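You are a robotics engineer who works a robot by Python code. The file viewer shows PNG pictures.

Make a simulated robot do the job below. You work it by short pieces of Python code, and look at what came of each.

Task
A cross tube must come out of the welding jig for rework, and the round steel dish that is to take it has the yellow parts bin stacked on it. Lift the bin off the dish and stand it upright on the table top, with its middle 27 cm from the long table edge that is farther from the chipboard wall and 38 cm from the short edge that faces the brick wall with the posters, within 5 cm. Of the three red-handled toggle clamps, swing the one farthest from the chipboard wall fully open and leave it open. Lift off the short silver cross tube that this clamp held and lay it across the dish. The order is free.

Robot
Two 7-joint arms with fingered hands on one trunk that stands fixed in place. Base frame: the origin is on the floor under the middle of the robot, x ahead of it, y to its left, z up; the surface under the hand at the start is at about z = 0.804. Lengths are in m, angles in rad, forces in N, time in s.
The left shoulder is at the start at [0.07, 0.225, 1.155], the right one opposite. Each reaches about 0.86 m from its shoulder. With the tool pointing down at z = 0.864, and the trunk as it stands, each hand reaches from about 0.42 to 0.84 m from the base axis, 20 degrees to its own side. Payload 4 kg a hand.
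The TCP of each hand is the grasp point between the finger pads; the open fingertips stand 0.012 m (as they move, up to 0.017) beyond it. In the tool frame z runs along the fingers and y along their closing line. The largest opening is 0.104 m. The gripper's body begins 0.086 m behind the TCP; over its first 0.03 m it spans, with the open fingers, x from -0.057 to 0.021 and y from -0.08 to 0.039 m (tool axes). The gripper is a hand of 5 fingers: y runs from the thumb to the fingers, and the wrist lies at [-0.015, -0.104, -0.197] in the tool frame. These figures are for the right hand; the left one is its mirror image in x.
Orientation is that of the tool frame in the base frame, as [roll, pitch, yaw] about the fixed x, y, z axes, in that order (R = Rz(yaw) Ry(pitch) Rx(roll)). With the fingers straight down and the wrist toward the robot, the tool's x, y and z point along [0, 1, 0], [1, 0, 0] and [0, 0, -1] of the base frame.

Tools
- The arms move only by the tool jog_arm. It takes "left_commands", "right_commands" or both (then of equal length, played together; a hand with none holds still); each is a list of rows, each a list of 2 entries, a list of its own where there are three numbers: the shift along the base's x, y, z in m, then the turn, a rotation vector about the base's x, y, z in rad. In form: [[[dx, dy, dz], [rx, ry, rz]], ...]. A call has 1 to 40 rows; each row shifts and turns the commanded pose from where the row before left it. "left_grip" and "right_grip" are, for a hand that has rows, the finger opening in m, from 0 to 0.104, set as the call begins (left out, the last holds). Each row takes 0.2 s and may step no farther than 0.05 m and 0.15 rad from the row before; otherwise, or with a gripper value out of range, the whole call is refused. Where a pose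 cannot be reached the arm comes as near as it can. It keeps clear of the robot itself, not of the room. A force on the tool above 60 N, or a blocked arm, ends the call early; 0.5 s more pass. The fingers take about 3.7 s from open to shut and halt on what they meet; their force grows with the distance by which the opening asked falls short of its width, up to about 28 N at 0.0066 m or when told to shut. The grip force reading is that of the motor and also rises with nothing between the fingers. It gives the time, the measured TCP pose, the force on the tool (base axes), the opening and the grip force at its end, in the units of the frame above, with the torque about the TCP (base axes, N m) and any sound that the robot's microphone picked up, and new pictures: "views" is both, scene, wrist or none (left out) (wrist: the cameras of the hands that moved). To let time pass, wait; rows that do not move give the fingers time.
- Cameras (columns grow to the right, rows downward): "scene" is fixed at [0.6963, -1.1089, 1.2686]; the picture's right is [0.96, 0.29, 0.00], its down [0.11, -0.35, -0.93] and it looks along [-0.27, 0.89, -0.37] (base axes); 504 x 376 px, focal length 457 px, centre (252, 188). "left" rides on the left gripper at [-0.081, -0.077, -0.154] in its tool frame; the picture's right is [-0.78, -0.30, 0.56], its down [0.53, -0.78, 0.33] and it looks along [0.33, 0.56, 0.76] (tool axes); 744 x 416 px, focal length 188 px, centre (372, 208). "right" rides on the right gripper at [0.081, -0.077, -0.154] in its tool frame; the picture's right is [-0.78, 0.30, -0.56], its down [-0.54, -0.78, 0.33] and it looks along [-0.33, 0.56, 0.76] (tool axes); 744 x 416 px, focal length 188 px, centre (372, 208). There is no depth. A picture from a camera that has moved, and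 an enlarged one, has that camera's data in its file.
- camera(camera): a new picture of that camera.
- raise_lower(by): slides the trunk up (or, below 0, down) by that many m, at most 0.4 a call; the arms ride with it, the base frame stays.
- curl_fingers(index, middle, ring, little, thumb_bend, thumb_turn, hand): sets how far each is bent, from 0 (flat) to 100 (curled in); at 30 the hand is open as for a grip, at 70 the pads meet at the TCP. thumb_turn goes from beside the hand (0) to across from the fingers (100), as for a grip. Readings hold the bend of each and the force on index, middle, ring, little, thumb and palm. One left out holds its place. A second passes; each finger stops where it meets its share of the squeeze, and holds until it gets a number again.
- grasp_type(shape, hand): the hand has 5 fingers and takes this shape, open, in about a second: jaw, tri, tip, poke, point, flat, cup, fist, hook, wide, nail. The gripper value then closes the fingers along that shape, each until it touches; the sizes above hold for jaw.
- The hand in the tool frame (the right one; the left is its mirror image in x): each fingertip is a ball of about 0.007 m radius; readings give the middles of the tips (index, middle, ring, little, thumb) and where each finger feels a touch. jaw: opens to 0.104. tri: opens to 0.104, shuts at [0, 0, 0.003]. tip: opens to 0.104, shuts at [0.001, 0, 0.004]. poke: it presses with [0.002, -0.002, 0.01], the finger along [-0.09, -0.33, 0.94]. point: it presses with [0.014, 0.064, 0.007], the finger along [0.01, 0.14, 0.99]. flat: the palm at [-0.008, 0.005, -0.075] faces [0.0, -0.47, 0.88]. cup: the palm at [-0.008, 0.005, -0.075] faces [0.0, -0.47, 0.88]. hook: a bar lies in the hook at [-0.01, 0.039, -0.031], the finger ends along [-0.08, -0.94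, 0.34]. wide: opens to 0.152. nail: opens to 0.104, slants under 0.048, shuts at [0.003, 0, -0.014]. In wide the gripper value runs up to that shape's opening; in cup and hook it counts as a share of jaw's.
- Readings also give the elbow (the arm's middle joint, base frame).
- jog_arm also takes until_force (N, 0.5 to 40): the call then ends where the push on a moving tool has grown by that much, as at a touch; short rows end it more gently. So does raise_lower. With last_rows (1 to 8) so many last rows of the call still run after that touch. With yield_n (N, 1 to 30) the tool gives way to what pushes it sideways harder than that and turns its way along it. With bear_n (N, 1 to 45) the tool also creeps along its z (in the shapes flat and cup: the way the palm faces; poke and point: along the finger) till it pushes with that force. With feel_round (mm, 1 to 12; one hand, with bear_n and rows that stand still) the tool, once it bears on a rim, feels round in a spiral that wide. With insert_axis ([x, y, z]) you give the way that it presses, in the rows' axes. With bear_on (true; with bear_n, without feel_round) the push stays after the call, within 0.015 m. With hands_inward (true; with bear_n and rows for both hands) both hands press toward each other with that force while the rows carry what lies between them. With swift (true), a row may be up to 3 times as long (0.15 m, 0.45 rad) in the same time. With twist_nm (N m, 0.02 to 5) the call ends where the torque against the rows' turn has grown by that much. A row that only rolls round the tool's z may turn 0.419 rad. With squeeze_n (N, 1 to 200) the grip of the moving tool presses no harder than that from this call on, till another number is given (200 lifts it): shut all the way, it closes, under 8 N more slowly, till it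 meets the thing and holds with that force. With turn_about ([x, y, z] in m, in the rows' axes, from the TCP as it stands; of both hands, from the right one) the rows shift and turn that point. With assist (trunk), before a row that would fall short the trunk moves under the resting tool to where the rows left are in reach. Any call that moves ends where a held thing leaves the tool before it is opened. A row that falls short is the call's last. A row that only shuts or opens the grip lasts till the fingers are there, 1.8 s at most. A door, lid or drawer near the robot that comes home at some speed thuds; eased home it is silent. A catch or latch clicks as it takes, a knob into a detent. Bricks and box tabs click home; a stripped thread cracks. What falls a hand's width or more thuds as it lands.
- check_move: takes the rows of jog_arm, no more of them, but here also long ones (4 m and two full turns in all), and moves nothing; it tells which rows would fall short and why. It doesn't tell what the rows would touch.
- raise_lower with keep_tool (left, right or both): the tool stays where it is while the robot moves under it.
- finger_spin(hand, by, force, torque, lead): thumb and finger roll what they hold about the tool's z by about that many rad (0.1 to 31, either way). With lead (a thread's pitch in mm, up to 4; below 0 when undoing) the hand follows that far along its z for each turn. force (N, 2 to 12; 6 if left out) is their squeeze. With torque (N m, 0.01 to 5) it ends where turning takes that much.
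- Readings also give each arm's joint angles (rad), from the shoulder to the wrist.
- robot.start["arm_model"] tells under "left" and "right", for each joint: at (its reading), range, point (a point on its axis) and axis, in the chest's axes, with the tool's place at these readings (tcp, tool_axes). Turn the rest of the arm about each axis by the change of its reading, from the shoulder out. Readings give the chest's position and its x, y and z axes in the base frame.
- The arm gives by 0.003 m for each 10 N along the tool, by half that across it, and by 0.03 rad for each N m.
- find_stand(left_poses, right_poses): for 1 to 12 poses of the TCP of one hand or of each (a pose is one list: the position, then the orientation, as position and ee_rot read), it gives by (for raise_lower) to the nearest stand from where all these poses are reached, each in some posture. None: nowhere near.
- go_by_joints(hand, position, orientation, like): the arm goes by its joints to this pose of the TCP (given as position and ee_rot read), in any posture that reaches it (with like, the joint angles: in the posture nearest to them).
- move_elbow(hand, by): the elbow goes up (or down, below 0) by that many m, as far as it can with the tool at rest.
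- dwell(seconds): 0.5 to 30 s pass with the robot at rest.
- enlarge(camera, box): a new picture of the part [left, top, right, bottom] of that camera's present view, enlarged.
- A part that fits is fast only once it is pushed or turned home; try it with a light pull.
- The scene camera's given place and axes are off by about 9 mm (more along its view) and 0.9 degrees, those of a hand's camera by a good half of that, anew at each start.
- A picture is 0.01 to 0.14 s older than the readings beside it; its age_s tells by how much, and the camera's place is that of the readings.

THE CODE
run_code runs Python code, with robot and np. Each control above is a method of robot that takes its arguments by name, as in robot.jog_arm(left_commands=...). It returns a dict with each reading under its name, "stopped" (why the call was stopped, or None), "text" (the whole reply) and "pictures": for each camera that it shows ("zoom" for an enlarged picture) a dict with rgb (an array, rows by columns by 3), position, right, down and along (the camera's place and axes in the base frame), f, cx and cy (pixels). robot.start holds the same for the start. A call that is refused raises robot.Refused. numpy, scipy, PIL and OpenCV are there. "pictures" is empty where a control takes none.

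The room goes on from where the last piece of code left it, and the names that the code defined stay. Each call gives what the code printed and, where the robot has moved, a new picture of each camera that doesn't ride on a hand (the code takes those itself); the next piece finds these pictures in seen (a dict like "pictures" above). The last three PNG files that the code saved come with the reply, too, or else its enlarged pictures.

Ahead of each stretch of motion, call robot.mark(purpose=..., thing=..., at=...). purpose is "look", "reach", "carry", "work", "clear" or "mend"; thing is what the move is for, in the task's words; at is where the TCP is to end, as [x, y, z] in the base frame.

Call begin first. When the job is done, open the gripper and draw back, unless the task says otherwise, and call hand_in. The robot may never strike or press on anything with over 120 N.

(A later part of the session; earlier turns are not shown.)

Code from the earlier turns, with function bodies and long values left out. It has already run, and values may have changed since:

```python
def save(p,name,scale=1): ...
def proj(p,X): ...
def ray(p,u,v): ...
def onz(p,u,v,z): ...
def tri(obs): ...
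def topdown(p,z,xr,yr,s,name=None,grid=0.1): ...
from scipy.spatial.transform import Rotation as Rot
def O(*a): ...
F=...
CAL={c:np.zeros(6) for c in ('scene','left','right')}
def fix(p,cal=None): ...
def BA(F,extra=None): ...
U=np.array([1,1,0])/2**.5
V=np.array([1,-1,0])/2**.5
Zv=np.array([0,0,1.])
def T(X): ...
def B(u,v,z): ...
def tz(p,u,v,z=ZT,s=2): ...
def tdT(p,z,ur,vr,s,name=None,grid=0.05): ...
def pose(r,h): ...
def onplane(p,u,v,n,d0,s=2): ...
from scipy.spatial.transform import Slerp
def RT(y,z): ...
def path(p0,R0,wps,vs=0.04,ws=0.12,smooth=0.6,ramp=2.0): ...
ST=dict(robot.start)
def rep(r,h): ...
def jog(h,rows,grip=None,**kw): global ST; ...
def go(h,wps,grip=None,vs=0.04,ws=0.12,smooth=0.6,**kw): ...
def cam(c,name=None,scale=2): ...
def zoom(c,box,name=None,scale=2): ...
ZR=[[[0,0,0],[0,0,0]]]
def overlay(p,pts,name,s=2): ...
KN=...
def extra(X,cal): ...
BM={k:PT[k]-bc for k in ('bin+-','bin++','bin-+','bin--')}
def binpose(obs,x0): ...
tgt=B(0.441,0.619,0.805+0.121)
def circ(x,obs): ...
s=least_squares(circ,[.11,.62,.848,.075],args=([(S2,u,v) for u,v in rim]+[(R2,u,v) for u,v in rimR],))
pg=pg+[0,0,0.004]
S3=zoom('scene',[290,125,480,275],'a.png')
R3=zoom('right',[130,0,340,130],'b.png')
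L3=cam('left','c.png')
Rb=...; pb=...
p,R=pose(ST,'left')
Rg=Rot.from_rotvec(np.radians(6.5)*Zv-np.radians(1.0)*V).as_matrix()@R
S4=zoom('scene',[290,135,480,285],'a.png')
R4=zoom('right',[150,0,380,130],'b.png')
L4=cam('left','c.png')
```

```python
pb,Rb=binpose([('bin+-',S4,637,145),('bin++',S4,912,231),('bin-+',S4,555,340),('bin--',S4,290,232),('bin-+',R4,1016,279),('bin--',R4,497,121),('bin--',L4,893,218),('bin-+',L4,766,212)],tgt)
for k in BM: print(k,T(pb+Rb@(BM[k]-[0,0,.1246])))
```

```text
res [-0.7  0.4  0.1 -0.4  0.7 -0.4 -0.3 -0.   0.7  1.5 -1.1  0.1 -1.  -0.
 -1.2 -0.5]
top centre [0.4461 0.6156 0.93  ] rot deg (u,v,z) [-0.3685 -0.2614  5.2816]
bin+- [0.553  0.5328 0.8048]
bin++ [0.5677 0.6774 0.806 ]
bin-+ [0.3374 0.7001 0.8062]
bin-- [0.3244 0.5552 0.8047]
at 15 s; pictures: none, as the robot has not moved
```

```python
p,R=pose(ST,'left')
robot.mark(purpose='clear',thing='yellow parts bin',at=B(0.45,0.46,1.04).tolist())
r=jog('left',ZR,grip=0.04)
r=go('left',[(p+[0,0,0.105],R),(B(0.45,0.46,1.04),R)],vs=0.035)
S5=zoom('scene',[290,135,480,285],'a.png')
PIV=B(-0.1505,0.647,0.8495)
def hdir(th): return -np.cos(th)*U+np.sin(th)*Zv
def Rcl(el,pitch=0):
    z=-hdir(el); R=RT(V,z)
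    return R@Rot.from_rotvec([-pitch,0,0]).as_matrix()
th0=np.arctan2(0.872-0.8495,0.2525-0.1505); print(np.degrees(th0))
for el0 in (50,60,70):
    el=np.radians(el0)
    wps=[(PIV+0.08*hdir(th0)+0.06*hdir(el),Rcl(el))]+[(PIV+0.08*hdir(th0+d),Rcl(el+d)) for d in np.radians(np.arange(0,91,10))]
    rows=path(*pose(ST,'right'),wps,smooth=0)
    print(el0,len(rows),robot.check_move(right_commands=rows)['text'])
```

```text
t 16.5 stopped None uvz [0.4489 0.5452 0.8775] F [0.5, -0.1, -0.1] M [0.0, 0.0, -0.01] w 0.0402 g 0.1 ff [0.0, 0.1, 0.0, 0.0, 0.0, 0.0]
t 19.1 stopped None uvz [0.4507 0.4603 1.0424] F [-0.5, -0.5, -0.2] M [0.01, 0.01, -0.03] w 0.0402 g 0.0 ff [0.2, 0.0, 0.0, 0.1, 0.0, 0.0]
12.439562018846528
50 26 every row is in reach
right fingertips at the last pose, as now bent (base frame): [[0.405, -0.59, 0.921], [0.398, -0.599, 0.934], [0.392, -0.605, 0.949], [0.394, -0.6, 0.973], [0.32, -0.509, 0.927]]
60 25 every row is in reach
right fingertips at the last pose, as now bent (base frame): [[0.404, -0.591, 0.921], [0.398, -0.599, 0.935], [0.394, -0.602, 0.952], [0.399, -0.594, 0.974], [0.32, -0.51, 0.927]]
70 24 every row is in reach
right fingertips at the last pose, as now bent (base frame): [[0.403, -0.593, 0.921], [0.399, -0.598, 0.937], [0.398, -0.6, 0.954], [0.405, -0.589, 0.975], [0.32, -0.511, 0.927]]
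at 19 s; pictures: scene, a.png
```

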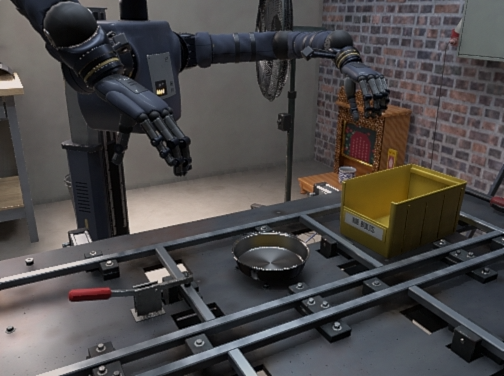

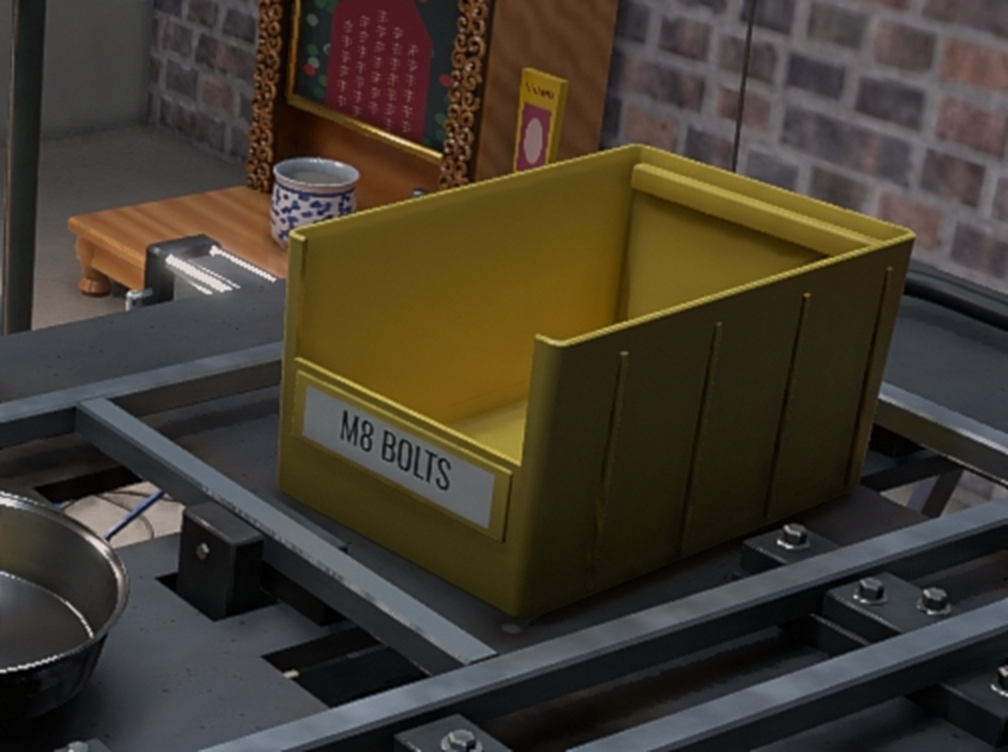

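```python
el=np.radians(73); RG=0.082
g=PIV+RG*hdir(th0)
robot.mark(purpose='reach',thing='red handle of the toggle clamp',at=g.tolist())
r=go('right',[(g+0.06*hdir(el),Rcl(el)),(g,Rcl(el))],grip=0.045,vs=0.035)
print(r['right_fingertips'],r['right_joint angles'])
S6=zoom('scene',[30,215,200,335],'a.png'); R6=zoom('right',[230,140,450,310],'b.png')
```

```text
t 21.7 stopped None uvz [-0.2287  0.6436  0.8658] F [-0.2, 0.3, -0.2] M [-0.02, 0.04, -0.01] w 0.0449 g 0.1 ff [0.0, 0.0, 0.0, 0.0, 0.0, 0.0]
[[0.0054, 0.029, 0.0037], [-0.0105, 0.0286, 0.0038], [-0.0279, 0.0295, 0.0003], [-0.0423, 0.032, -0.0124], [-0.0001, -0.0296, 0.004]] [0.565, 2.131, -1.478, 1.934, 0.033, -0.068, 2.377]
at 22 s; pictures: scene, a.png, b.png
```

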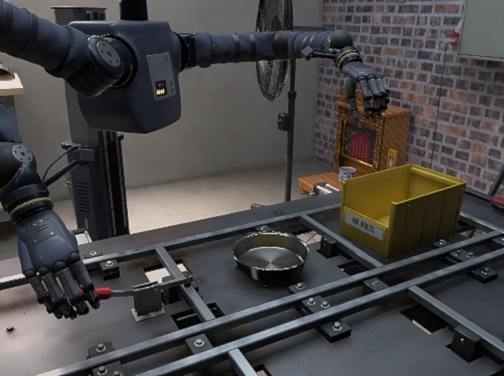

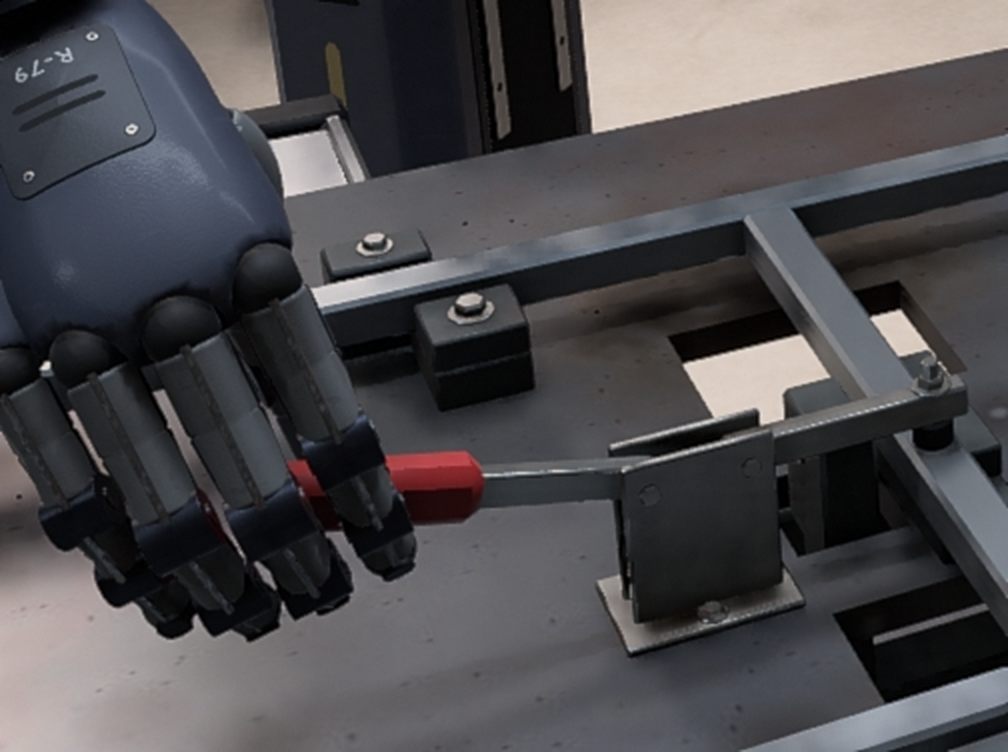

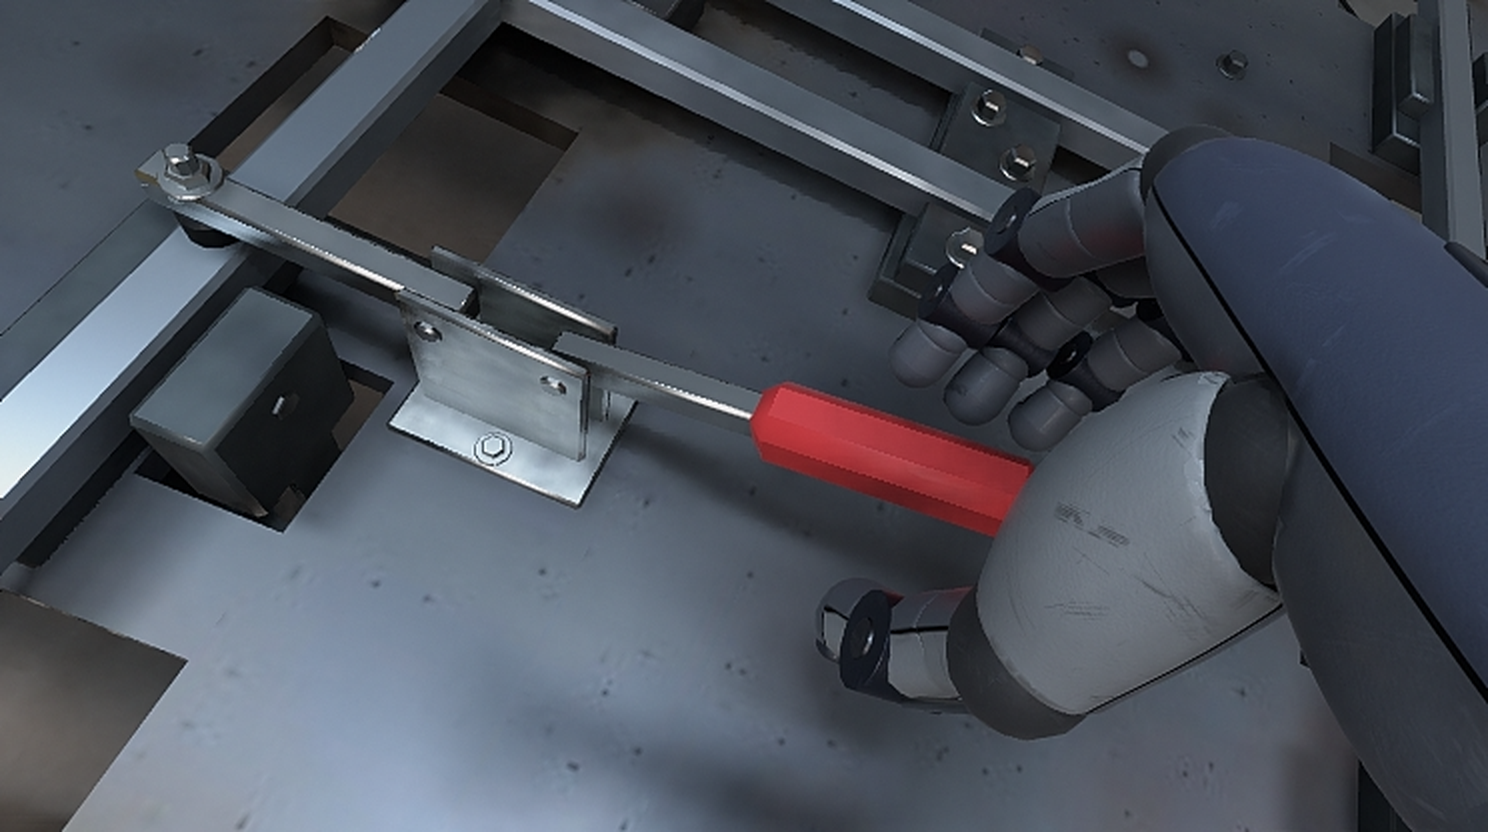

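```python
for n,(u,v) in {'piv':(552,385),'piv2':(426,331),'plate':(578,503),'spindle':(176,152),'T_h1d':(188,660)}.items(): F[n]+=O(R6,u,v)
p,R=pose(ST,'right')
for i,(u,v) in enumerate([(920,357),(973,396),(1037,422)]): KN.append((R6,u,v,p+R@np.array(ST['right_fingertips'][i])))
PT=BA(F,extra); print(CAL)
for n in ('piv','piv2','spindle','htip','tubeN-','tubeN+','tubeF-','tubeF+','T_spot'): print(n,T(PT[n]),max(np.abs(proj(fix(q),PT[n])[0]-[u,v]).max() for q,u,v in F[n]).round(1))
vc=(T(PT['spindle'])[1]+T(PT['htip'])[1])/2
PIV=B(T(PT['piv'])[0],vc,PT['piv'][2])
dv=vc-T(p)[1]; print(dv)
assert abs(dv)<0.006
r=jog('right',[[(dv*V).tolist(),[0,0,0]]]+ZR*6,grip=0.0)
print(r['right_fingertips'])
R7=zoom('right',[230,140,450,310],'b.png')
```

```text
{'scene': array([ 0.0044,  0.0047, -0.0028,  0.0154, -0.0001, -0.0096]), 'left': array([ 0.0012, -0.0029,  0.0015,  0.0019,  0.0038, -0.0038]), 'right': array([-0.002 ,  0.0049, -0.0048, -0.0017, -0.0002,  0.005 ])}
piv [-0.152   0.6385  0.8485] 0.7
piv2 [-0.124   0.6384  0.8483] 0.9
spindle [-0.0693  0.6459  0.8607] 1.4
htip [-0.2536  0.6462  0.8717] 0.8
tubeN- [-0.0757  0.4915  0.8344] 0.7
tubeN+ [-0.0627  0.4918  0.8342] 1.1
tubeF- [-0.0757  0.7473  0.8329] 0.9
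tubeF+ [-0.0621  0.7471  0.8327] 0.9
T_spot [-0.0302  0.5971  0.8049] 0.4
0.002413672903323727
t 23.6 stopped None uvz [-0.2298  0.6469  0.8669] F [-0.2, -0.7, 0.2] M [0.04, -0.05, 0.05] w 0.0108 g 28.6 ff [8.0, 4.9, 2.5, 0.0, 14.6, 0.1]
   right_touch [[0.0063, 0.0082, 0.0037], [-0.011, 0.0084, 0.0042], [-0.0254, 0.0073, -0.0042], None, [-0.0001, -0.0069, 0.0032]]
[[0.0066, 0.0117, 0.0038], [-0.011, 0.0132, 0.0045], [-0.0266, 0.01, 0.0003], [-0.0418, 0.0096, -0.0114], [-0.0002, -0.0123, 0.003]]
at 24 s; pictures: scene, b.png
```

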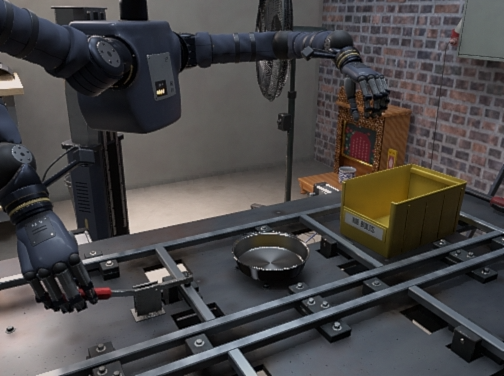

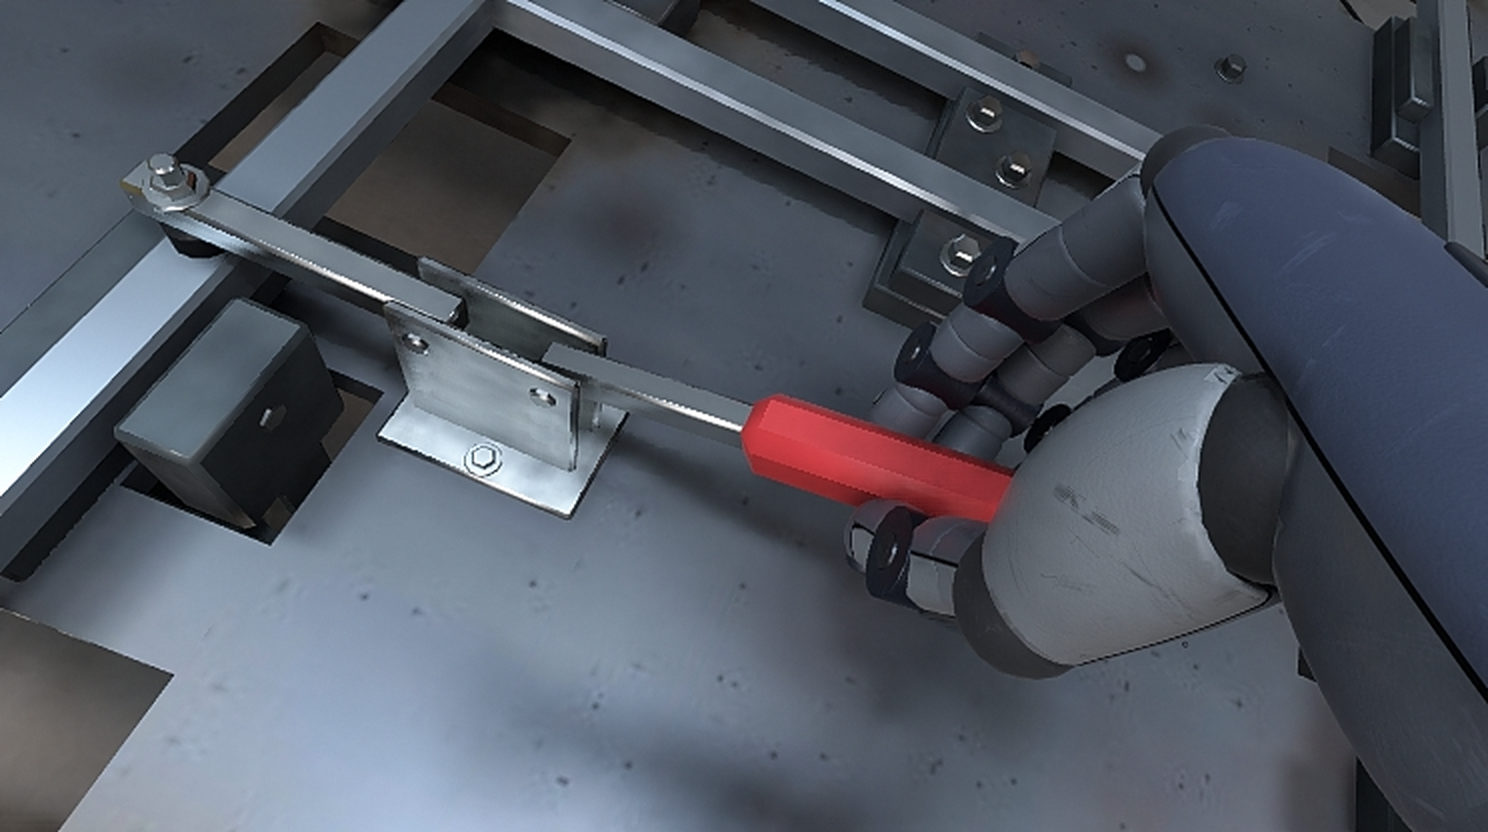

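```python
def arc(p,total,step):
    n=int(np.ceil(abs(total)/step)); rv=-V*np.radians(total)/n; Q=Rot.from_rotvec(rv); rows=[]; q=p-PIV
    for i in range(n):
        q2=Q.apply(q); rows.append([(q2-q).tolist(),rv.tolist()]); q=q2
    return rows,PIV+q
p,R=pose(ST,'right')
rows,pe=arc(p,45,3.5)
robot.mark(purpose='work',thing='red handle of the toggle clamp',at=pe.tolist())
r=jog('right',rows,until_force=25)
print(r['text'][-300:])
S8=zoom('scene',[60,205,230,335],'a.png'); R8=zoom('right',[230,140,450,310],'b.png')
```

```text
t 26.8 stopped None uvz [-0.1941  0.6471  0.916 ] F [-0.7, 2.1, -2.7] M [0.14, 0.01, 0.12] w 0.0082 g 28.3 ff [12.6, 8.9, 3.9, 0.0, 26.6, 0.1]
   right_touch [[0.0048, 0.0079, 0.0036], [-0.0097, 0.0077, 0.0042], [-0.0257, 0.0078, -0.005], None, [0.0009, -0.0069, 0.0026]]
.632, 2.15, 0.817, -0.649, 2.002]
right_elbow: [0.2058, -0.4178, 1.39]
right joints allow a turn about the tool's z of: [2.094, -6.283]
trunk travel left (down, up): [-0.65, 0.29]
chest position: [-0.0008, -0.0005, 1.1547]
chest axes: [[1.0, 0.0001, 0.0], [-0.0001, 1.0, 0.0002], [0.0, -0.0002, 1.0]]
at 27 s; pictures: scene, a.png, b.png
```

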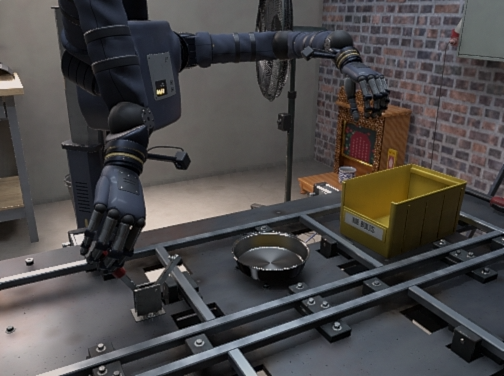

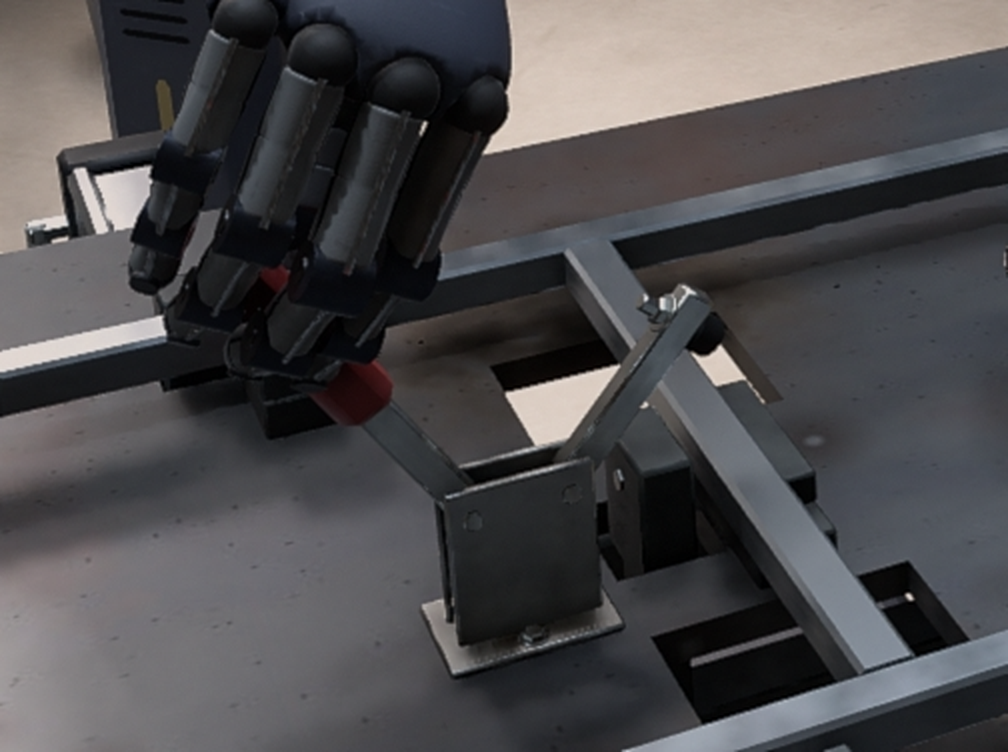

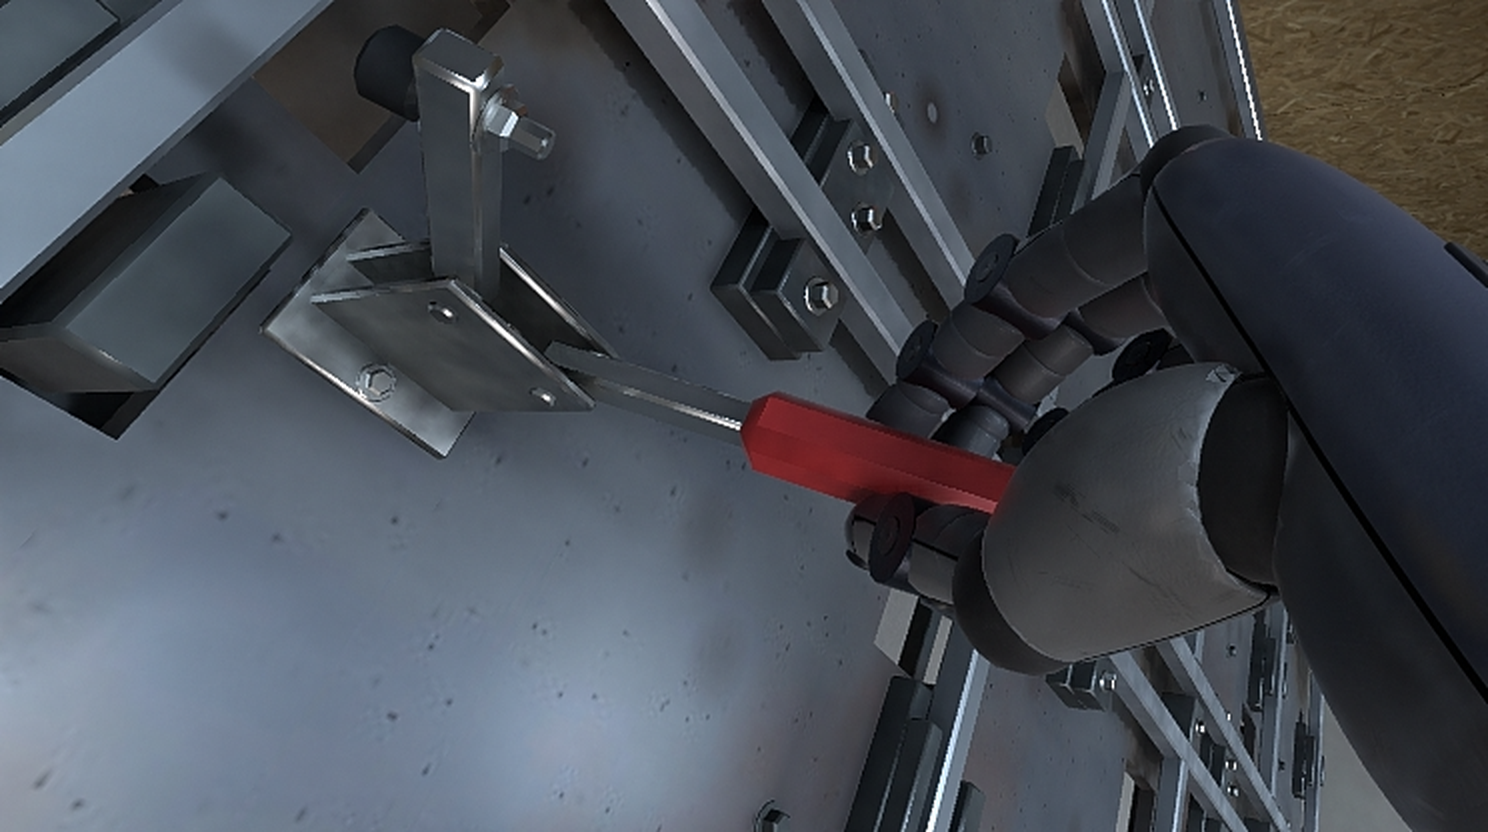

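```python
p,R=pose(ST,'right')
rows,pe=arc(p,36,2.4)
robot.mark(purpose='work',thing='red handle of the toggle clamp',at=pe.tolist())
r=jog('right',rows,until_force=8)
p,R=pose(ST,'right'); q=T(p-PIV); print('angle',np.degrees(np.arctan2(q[2],-q[0])),T(np.array(r['right_wrist_force'])))
S8=zoom('scene',[90,205,230,325],'a.png'); R8=zoom('right',[230,140,450,310],'b.png')
```

```text
t 29.2 stopped stopped in row 10 (right hand): the force on the tool changed by as much as was asked; the commanded pose now lies on the row's line, as far along as the tool got uvz [-0.1744  0.6479  0.9233] F [-2.4, -1.4, -1.4] M [0.17, -0.1, 0.01] w 0.0082 g 28.1 ff [13.4, 9.2, 5.3, 0.0, 25.7, 0.0]
   right_touch [[0.006, 0.0076, 0.0039], [-0.0107, 0.0076, 0.0039], [-0.0269, 0.0073, -0.0028], None, [0.0007, -0.0069, 0.0029]]
angle 73.30023096281236 [-2.687  -0.7071 -1.4   ]
at 29 s; pictures: scene, a.png, b.png
```

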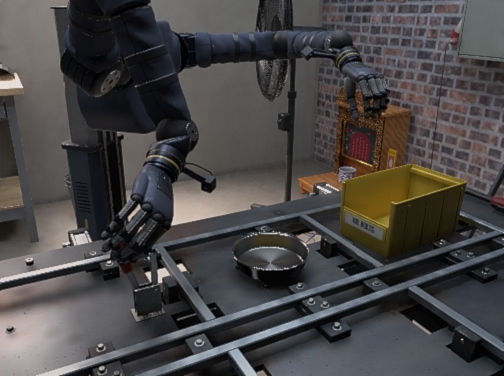

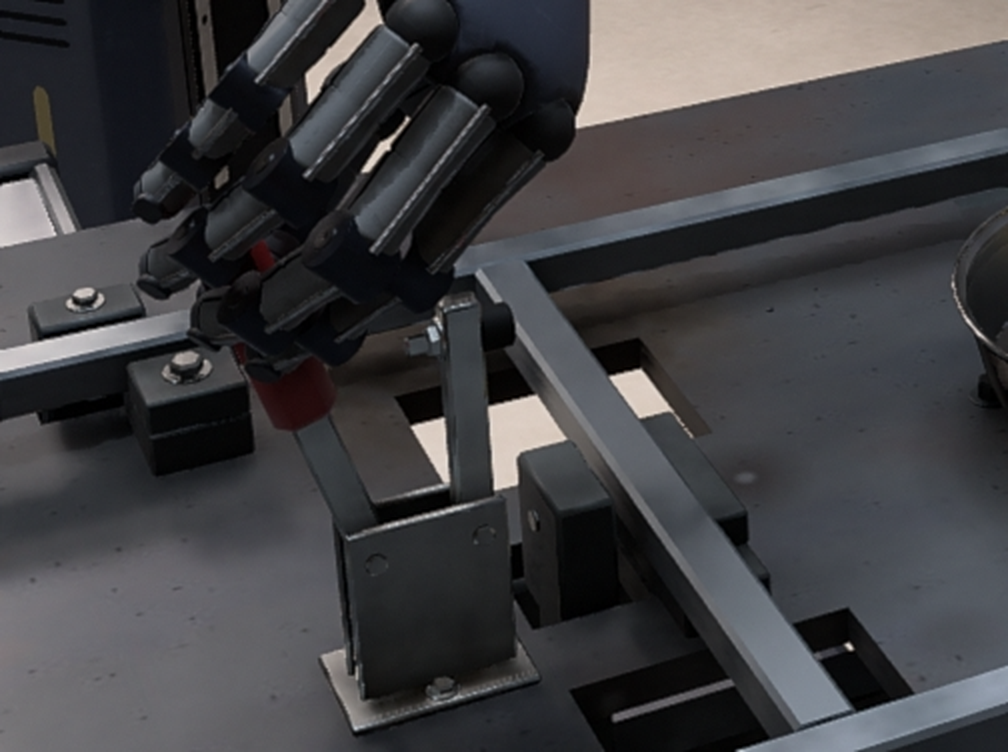

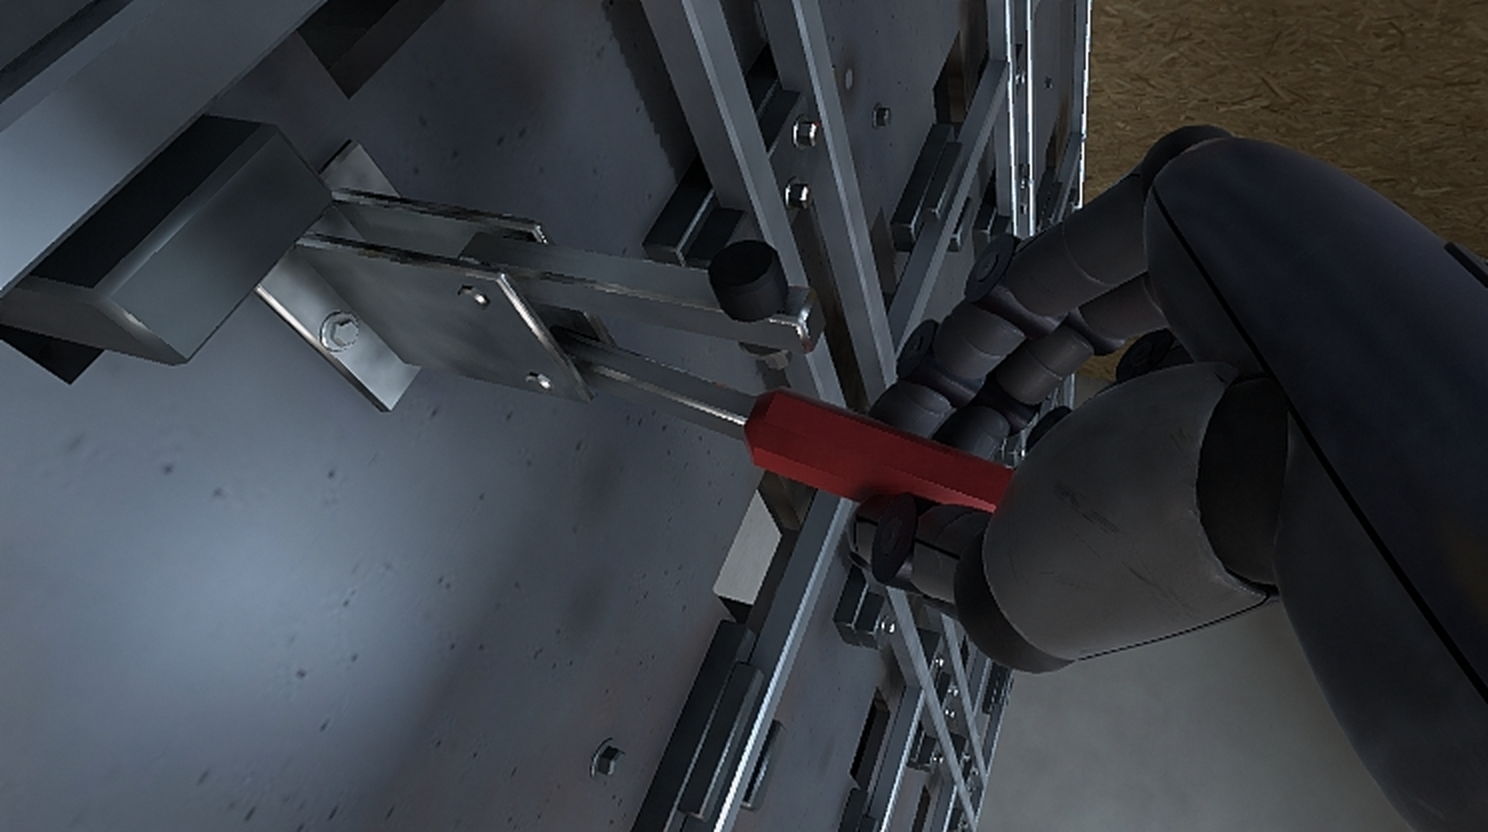

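```python
p,R=pose(ST,'right')
Rt=RT(U,-Zv)
def mix(A,Bm,t): return Slerp([0,1],Rot.from_matrix([A,Bm]))(t).as_matrix()
wps=[(p-0.055*R[:,2]+[0,0,0.008],R),(B(-0.071,0.557,0.95),mix(R,Rt,0.85)),(B(-0.069,0.551,0.885),Rt),(B(-0.069,0.551,0.858),Rt)]
rows=path(p,R,wps,vs=0.035,ws=0.135)
c=robot.check_move(right_commands=rows)['text']; print(len(rows),c)
print(robot.check_move(right_commands=rows+[[[0,0,-0.028],[0,0,0]],[[0,0,0.06],[0,0,0]],[(0.18*U).tolist(),[0,0,0]],[[0,0,-0.032],[0,0,0]]])['text'])
assert c.startswith('every row')
robot.mark(purpose='clear',thing='red handle of the toggle clamp',at=wps[0][0].tolist())
r=jog('right',ZR,grip=0.042)
robot.mark(purpose='reach',thing='short silver cross tube',at=B(-0.069,0.551,0.83).tolist())
r=jog('right',rows)
print(r['right_ee_rot'],r['right_fingertips'])
S9=zoom('scene',[100,205,240,325],'a.png'); R9=zoom('right',[230,120,470,320],'b.png')
```

```text
18 every row is in reach
right fingertips at the last pose, as now bent (base frame): [[0.346, -0.423, 0.856], [0.359, -0.435, 0.855], [0.368, -0.45, 0.858], [0.379, -0.459, 0.872], [0.334, -0.444, 0.856]]
every row is in reach
right fingertips at the last pose, as now bent (base frame): [[0.473, -0.296, 0.856], [0.486, -0.307, 0.855], [0.495, -0.322, 0.858], [0.506, -0.331, 0.872], [0.461, -0.317, 0.856]]
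t 30.6 stopped None uvz [-0.1717  0.6469  0.9236] F [-0.3, 0.2, 0.0] M [0.04, 0.0, 0.02] w 0.0412 g 0.1 ff [0.0, 0.1, 0.0, 0.0, 0.0, 0.0]
t 34.7 stopped None uvz [-0.0686  0.5487  0.8579] F [-1.0, -0.8, 0.1] M [0.01, 0.02, 0.01] w 0.0414 g 0.0 ff [0.0, 0.0, 0.0, 0.1, 0.0, 0.0]
[3.138, 0.005, 2.358] [[0.0064, 0.0274, 0.0039], [-0.0099, 0.0284, 0.0037], [-0.0269, 0.0293, 0.0007], [-0.0421, 0.0302, -0.012], [0.0008, -0.0282, 0.0027]]
at 35 s; pictures: scene, a.png, b.png
```

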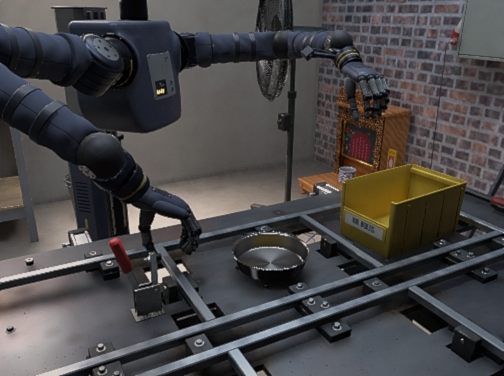

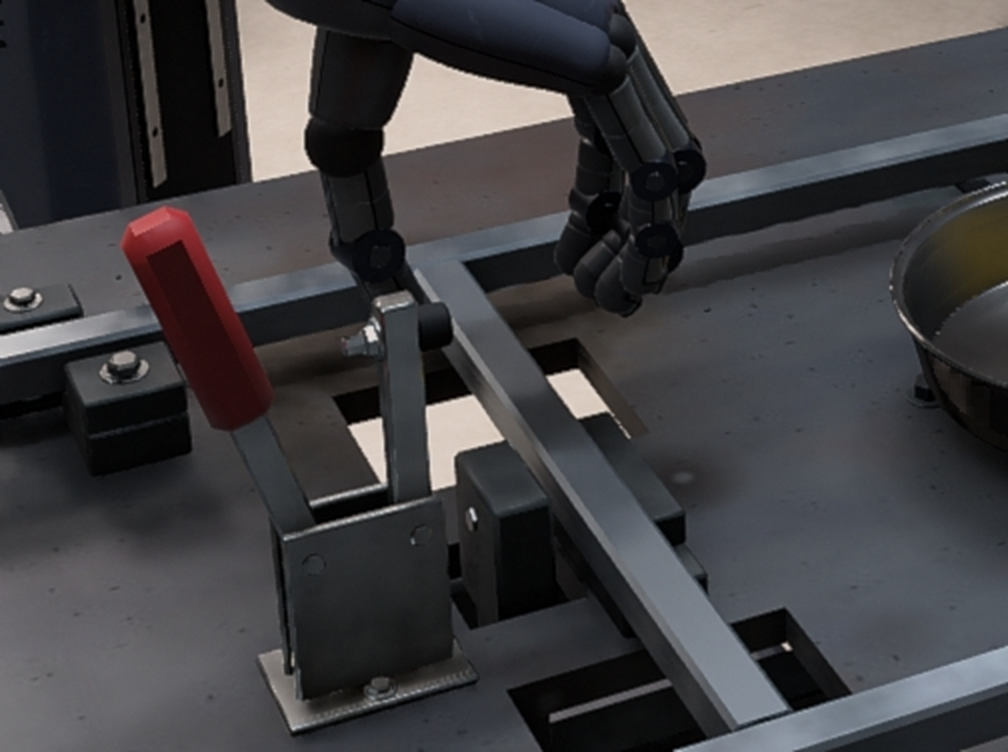

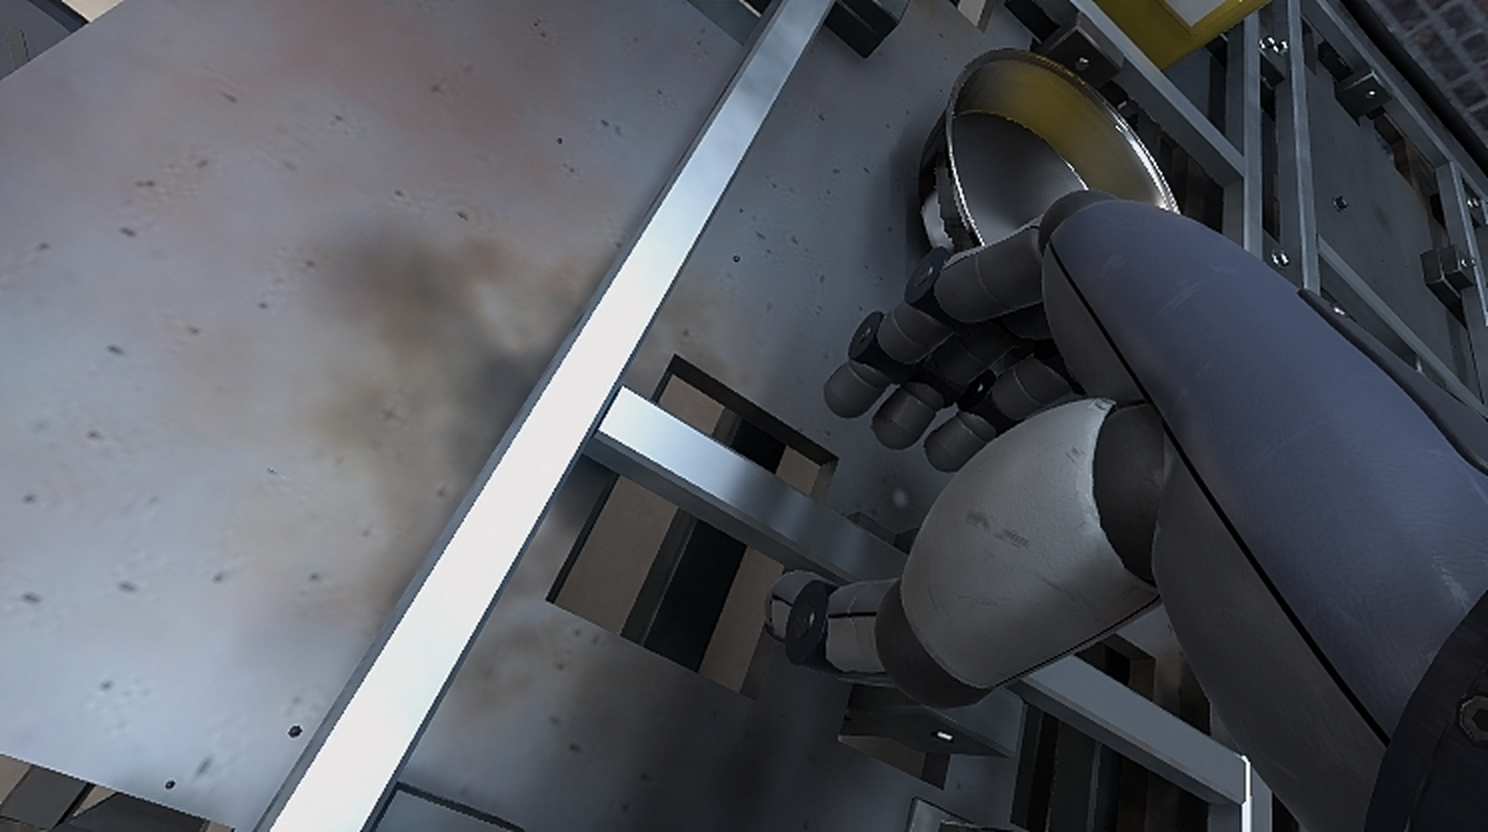

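```python
for n,(u,v) in {'T_h1a':(545,601),'T_h1b':(675,353),'T_h1c':(840,457),'T_spot':(899,498),'tubeN+':(623,387),'tubeN-':(598,430)}.items():
    print(n,proj(fix(R9),PT[n])[0]*2-[u,v]); F[n]+=O(R9,u,v)
PT=BA(F,extra)
for n in ('tubeN-','tubeN+','tubeF-','tubeF+','T_spot'): print(n,T(PT[n]))
ut=T((PT['tubeN-']+PT['tubeN+'])/2)[0]; zt=PT['tubeN-'][2]
g=B(ut,0.552,zt-0.0045); print(T(g))
assert abs(ut+0.069)<0.004 and abs(zt-0.834)<0.003
robot.mark(purpose='reach',thing='short silver cross tube',at=g.tolist())
r=go('right',[(g,Rt)],grip=0.03,vs=0.014)
r=jog('right',ZR,grip=0.0)
print(r['right_fingertips'])
S9=zoom('scene',[130,215,240,305],'a.png'); R9b=zoom('right',[230,120,470,320],'b.png')
```

```text
T_h1a [-0.3177 -6.3167]
T_h1b [-1.1403 -3.4372]
T_h1c [-2.4792 -2.9231]
T_spot [ 0.763  -3.7405]
tubeN+ [-1.0479 -6.236 ]
tubeN- [-0.9799 -6.7555]
tubeN- [-0.0759  0.4923  0.834 ]
tubeN+ [-0.0628  0.4926  0.8338]
tubeF- [-0.0756  0.7481  0.833 ]
tubeF+ [-0.062   0.7478  0.8327]
T_spot [-0.0302  0.5978  0.8046]
[-0.0693  0.552   0.8295]
t 35.9 stopped None uvz [-0.0696  0.5535  0.8301] F [0.0, 0.1, -0.1] M [0.0, -0.03, 0.01] w 0.0283 g 0.0 ff [0.0, 0.0, 0.0, 0.0, 0.1, 0.0]
t 37.4 stopped None uvz [-0.0694  0.5537  0.8304] F [0.5, 0.9, 0.1] M [-0.01, -0.02, 0.08] w 0.0085 g 27.7 ff [14.5, 8.6, 4.4, 0.0, 26.3, 0.0]
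   right_touch [[0.006, 0.0087, 0.004], [-0.0095, 0.0075, 0.0037], [-0.027, 0.006, 0.0012], None, [0.0006, -0.0084, 0.003]]
[[0.0059, 0.0124, 0.0036], [-0.0097, 0.0121, 0.0042], [-0.0276, 0.0116, 0.0015], [-0.0419, 0.009, -0.0121], [0.001, -0.0117, 0.0024]]
at 37 s; pictures: scene, a.png, b.png
```

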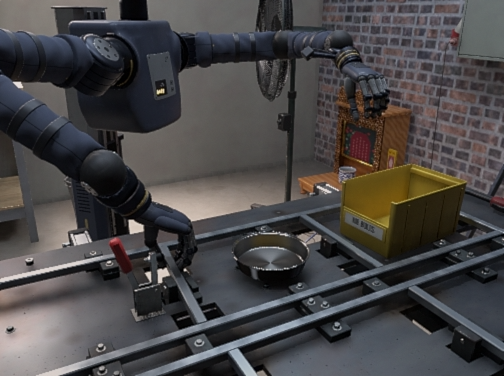

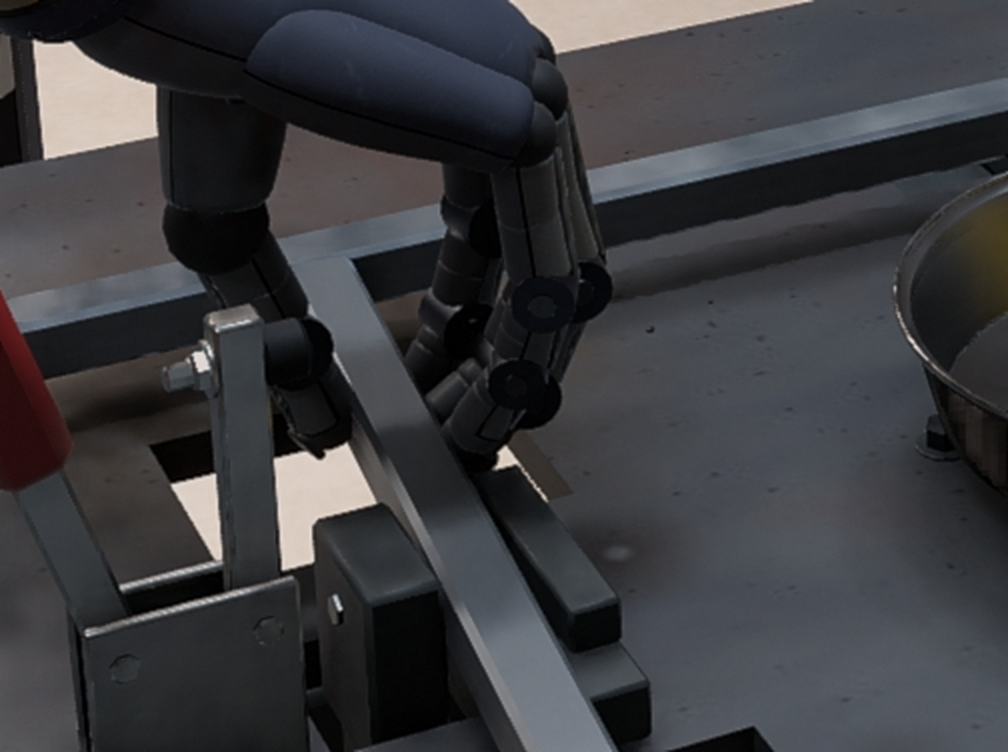

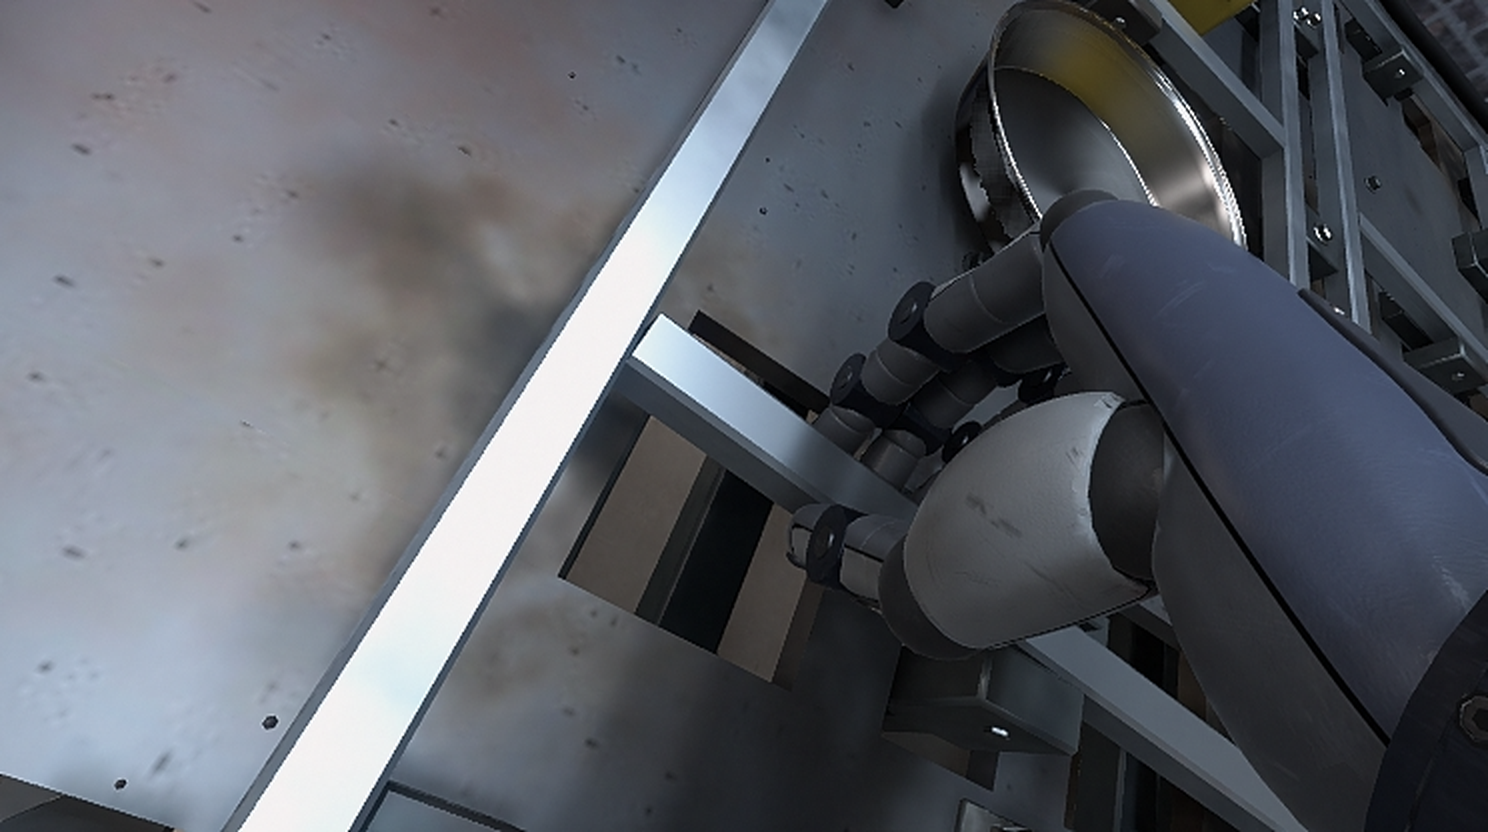

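```python
pT0,RT0=pose(ST,'right')
robot.mark(purpose='carry',thing='short silver cross tube',at=B(0.110,0.556,0.86).tolist())
rows=[[[0,0,0.003],[0,0,0]]]+[[[0,0,0.005],[0,0,0]]]*5+[[(0.002*U+0.0045*Zv).tolist(),[0,0,0]]]*6
r=jog('right',rows,until_force=15)
S10=zoom('scene',[135,205,315,340],'a.png'); R10=zoom('right',[300,150,560,370],'b.png'); L10=cam('left','c.png')
```

```text
t 40.2 stopped None uvz [-0.0552  0.5527  0.8871] F [-0.3, -0.2, -2.4] M [0.07, 0.07, 0.03] w 0.0083 g 28.2 ff [15.7, 7.1, 3.5, 0.1, 26.3, 0.0]
   right_touch [[0.0074, 0.0087, 0.004], [-0.0116, 0.0072, 0.0046], [-0.027, 0.0054, 0.0001], None, [0.0008, -0.0082, 0.003]]
at 40 s; pictures: scene, a.png, b.png, c.png
```

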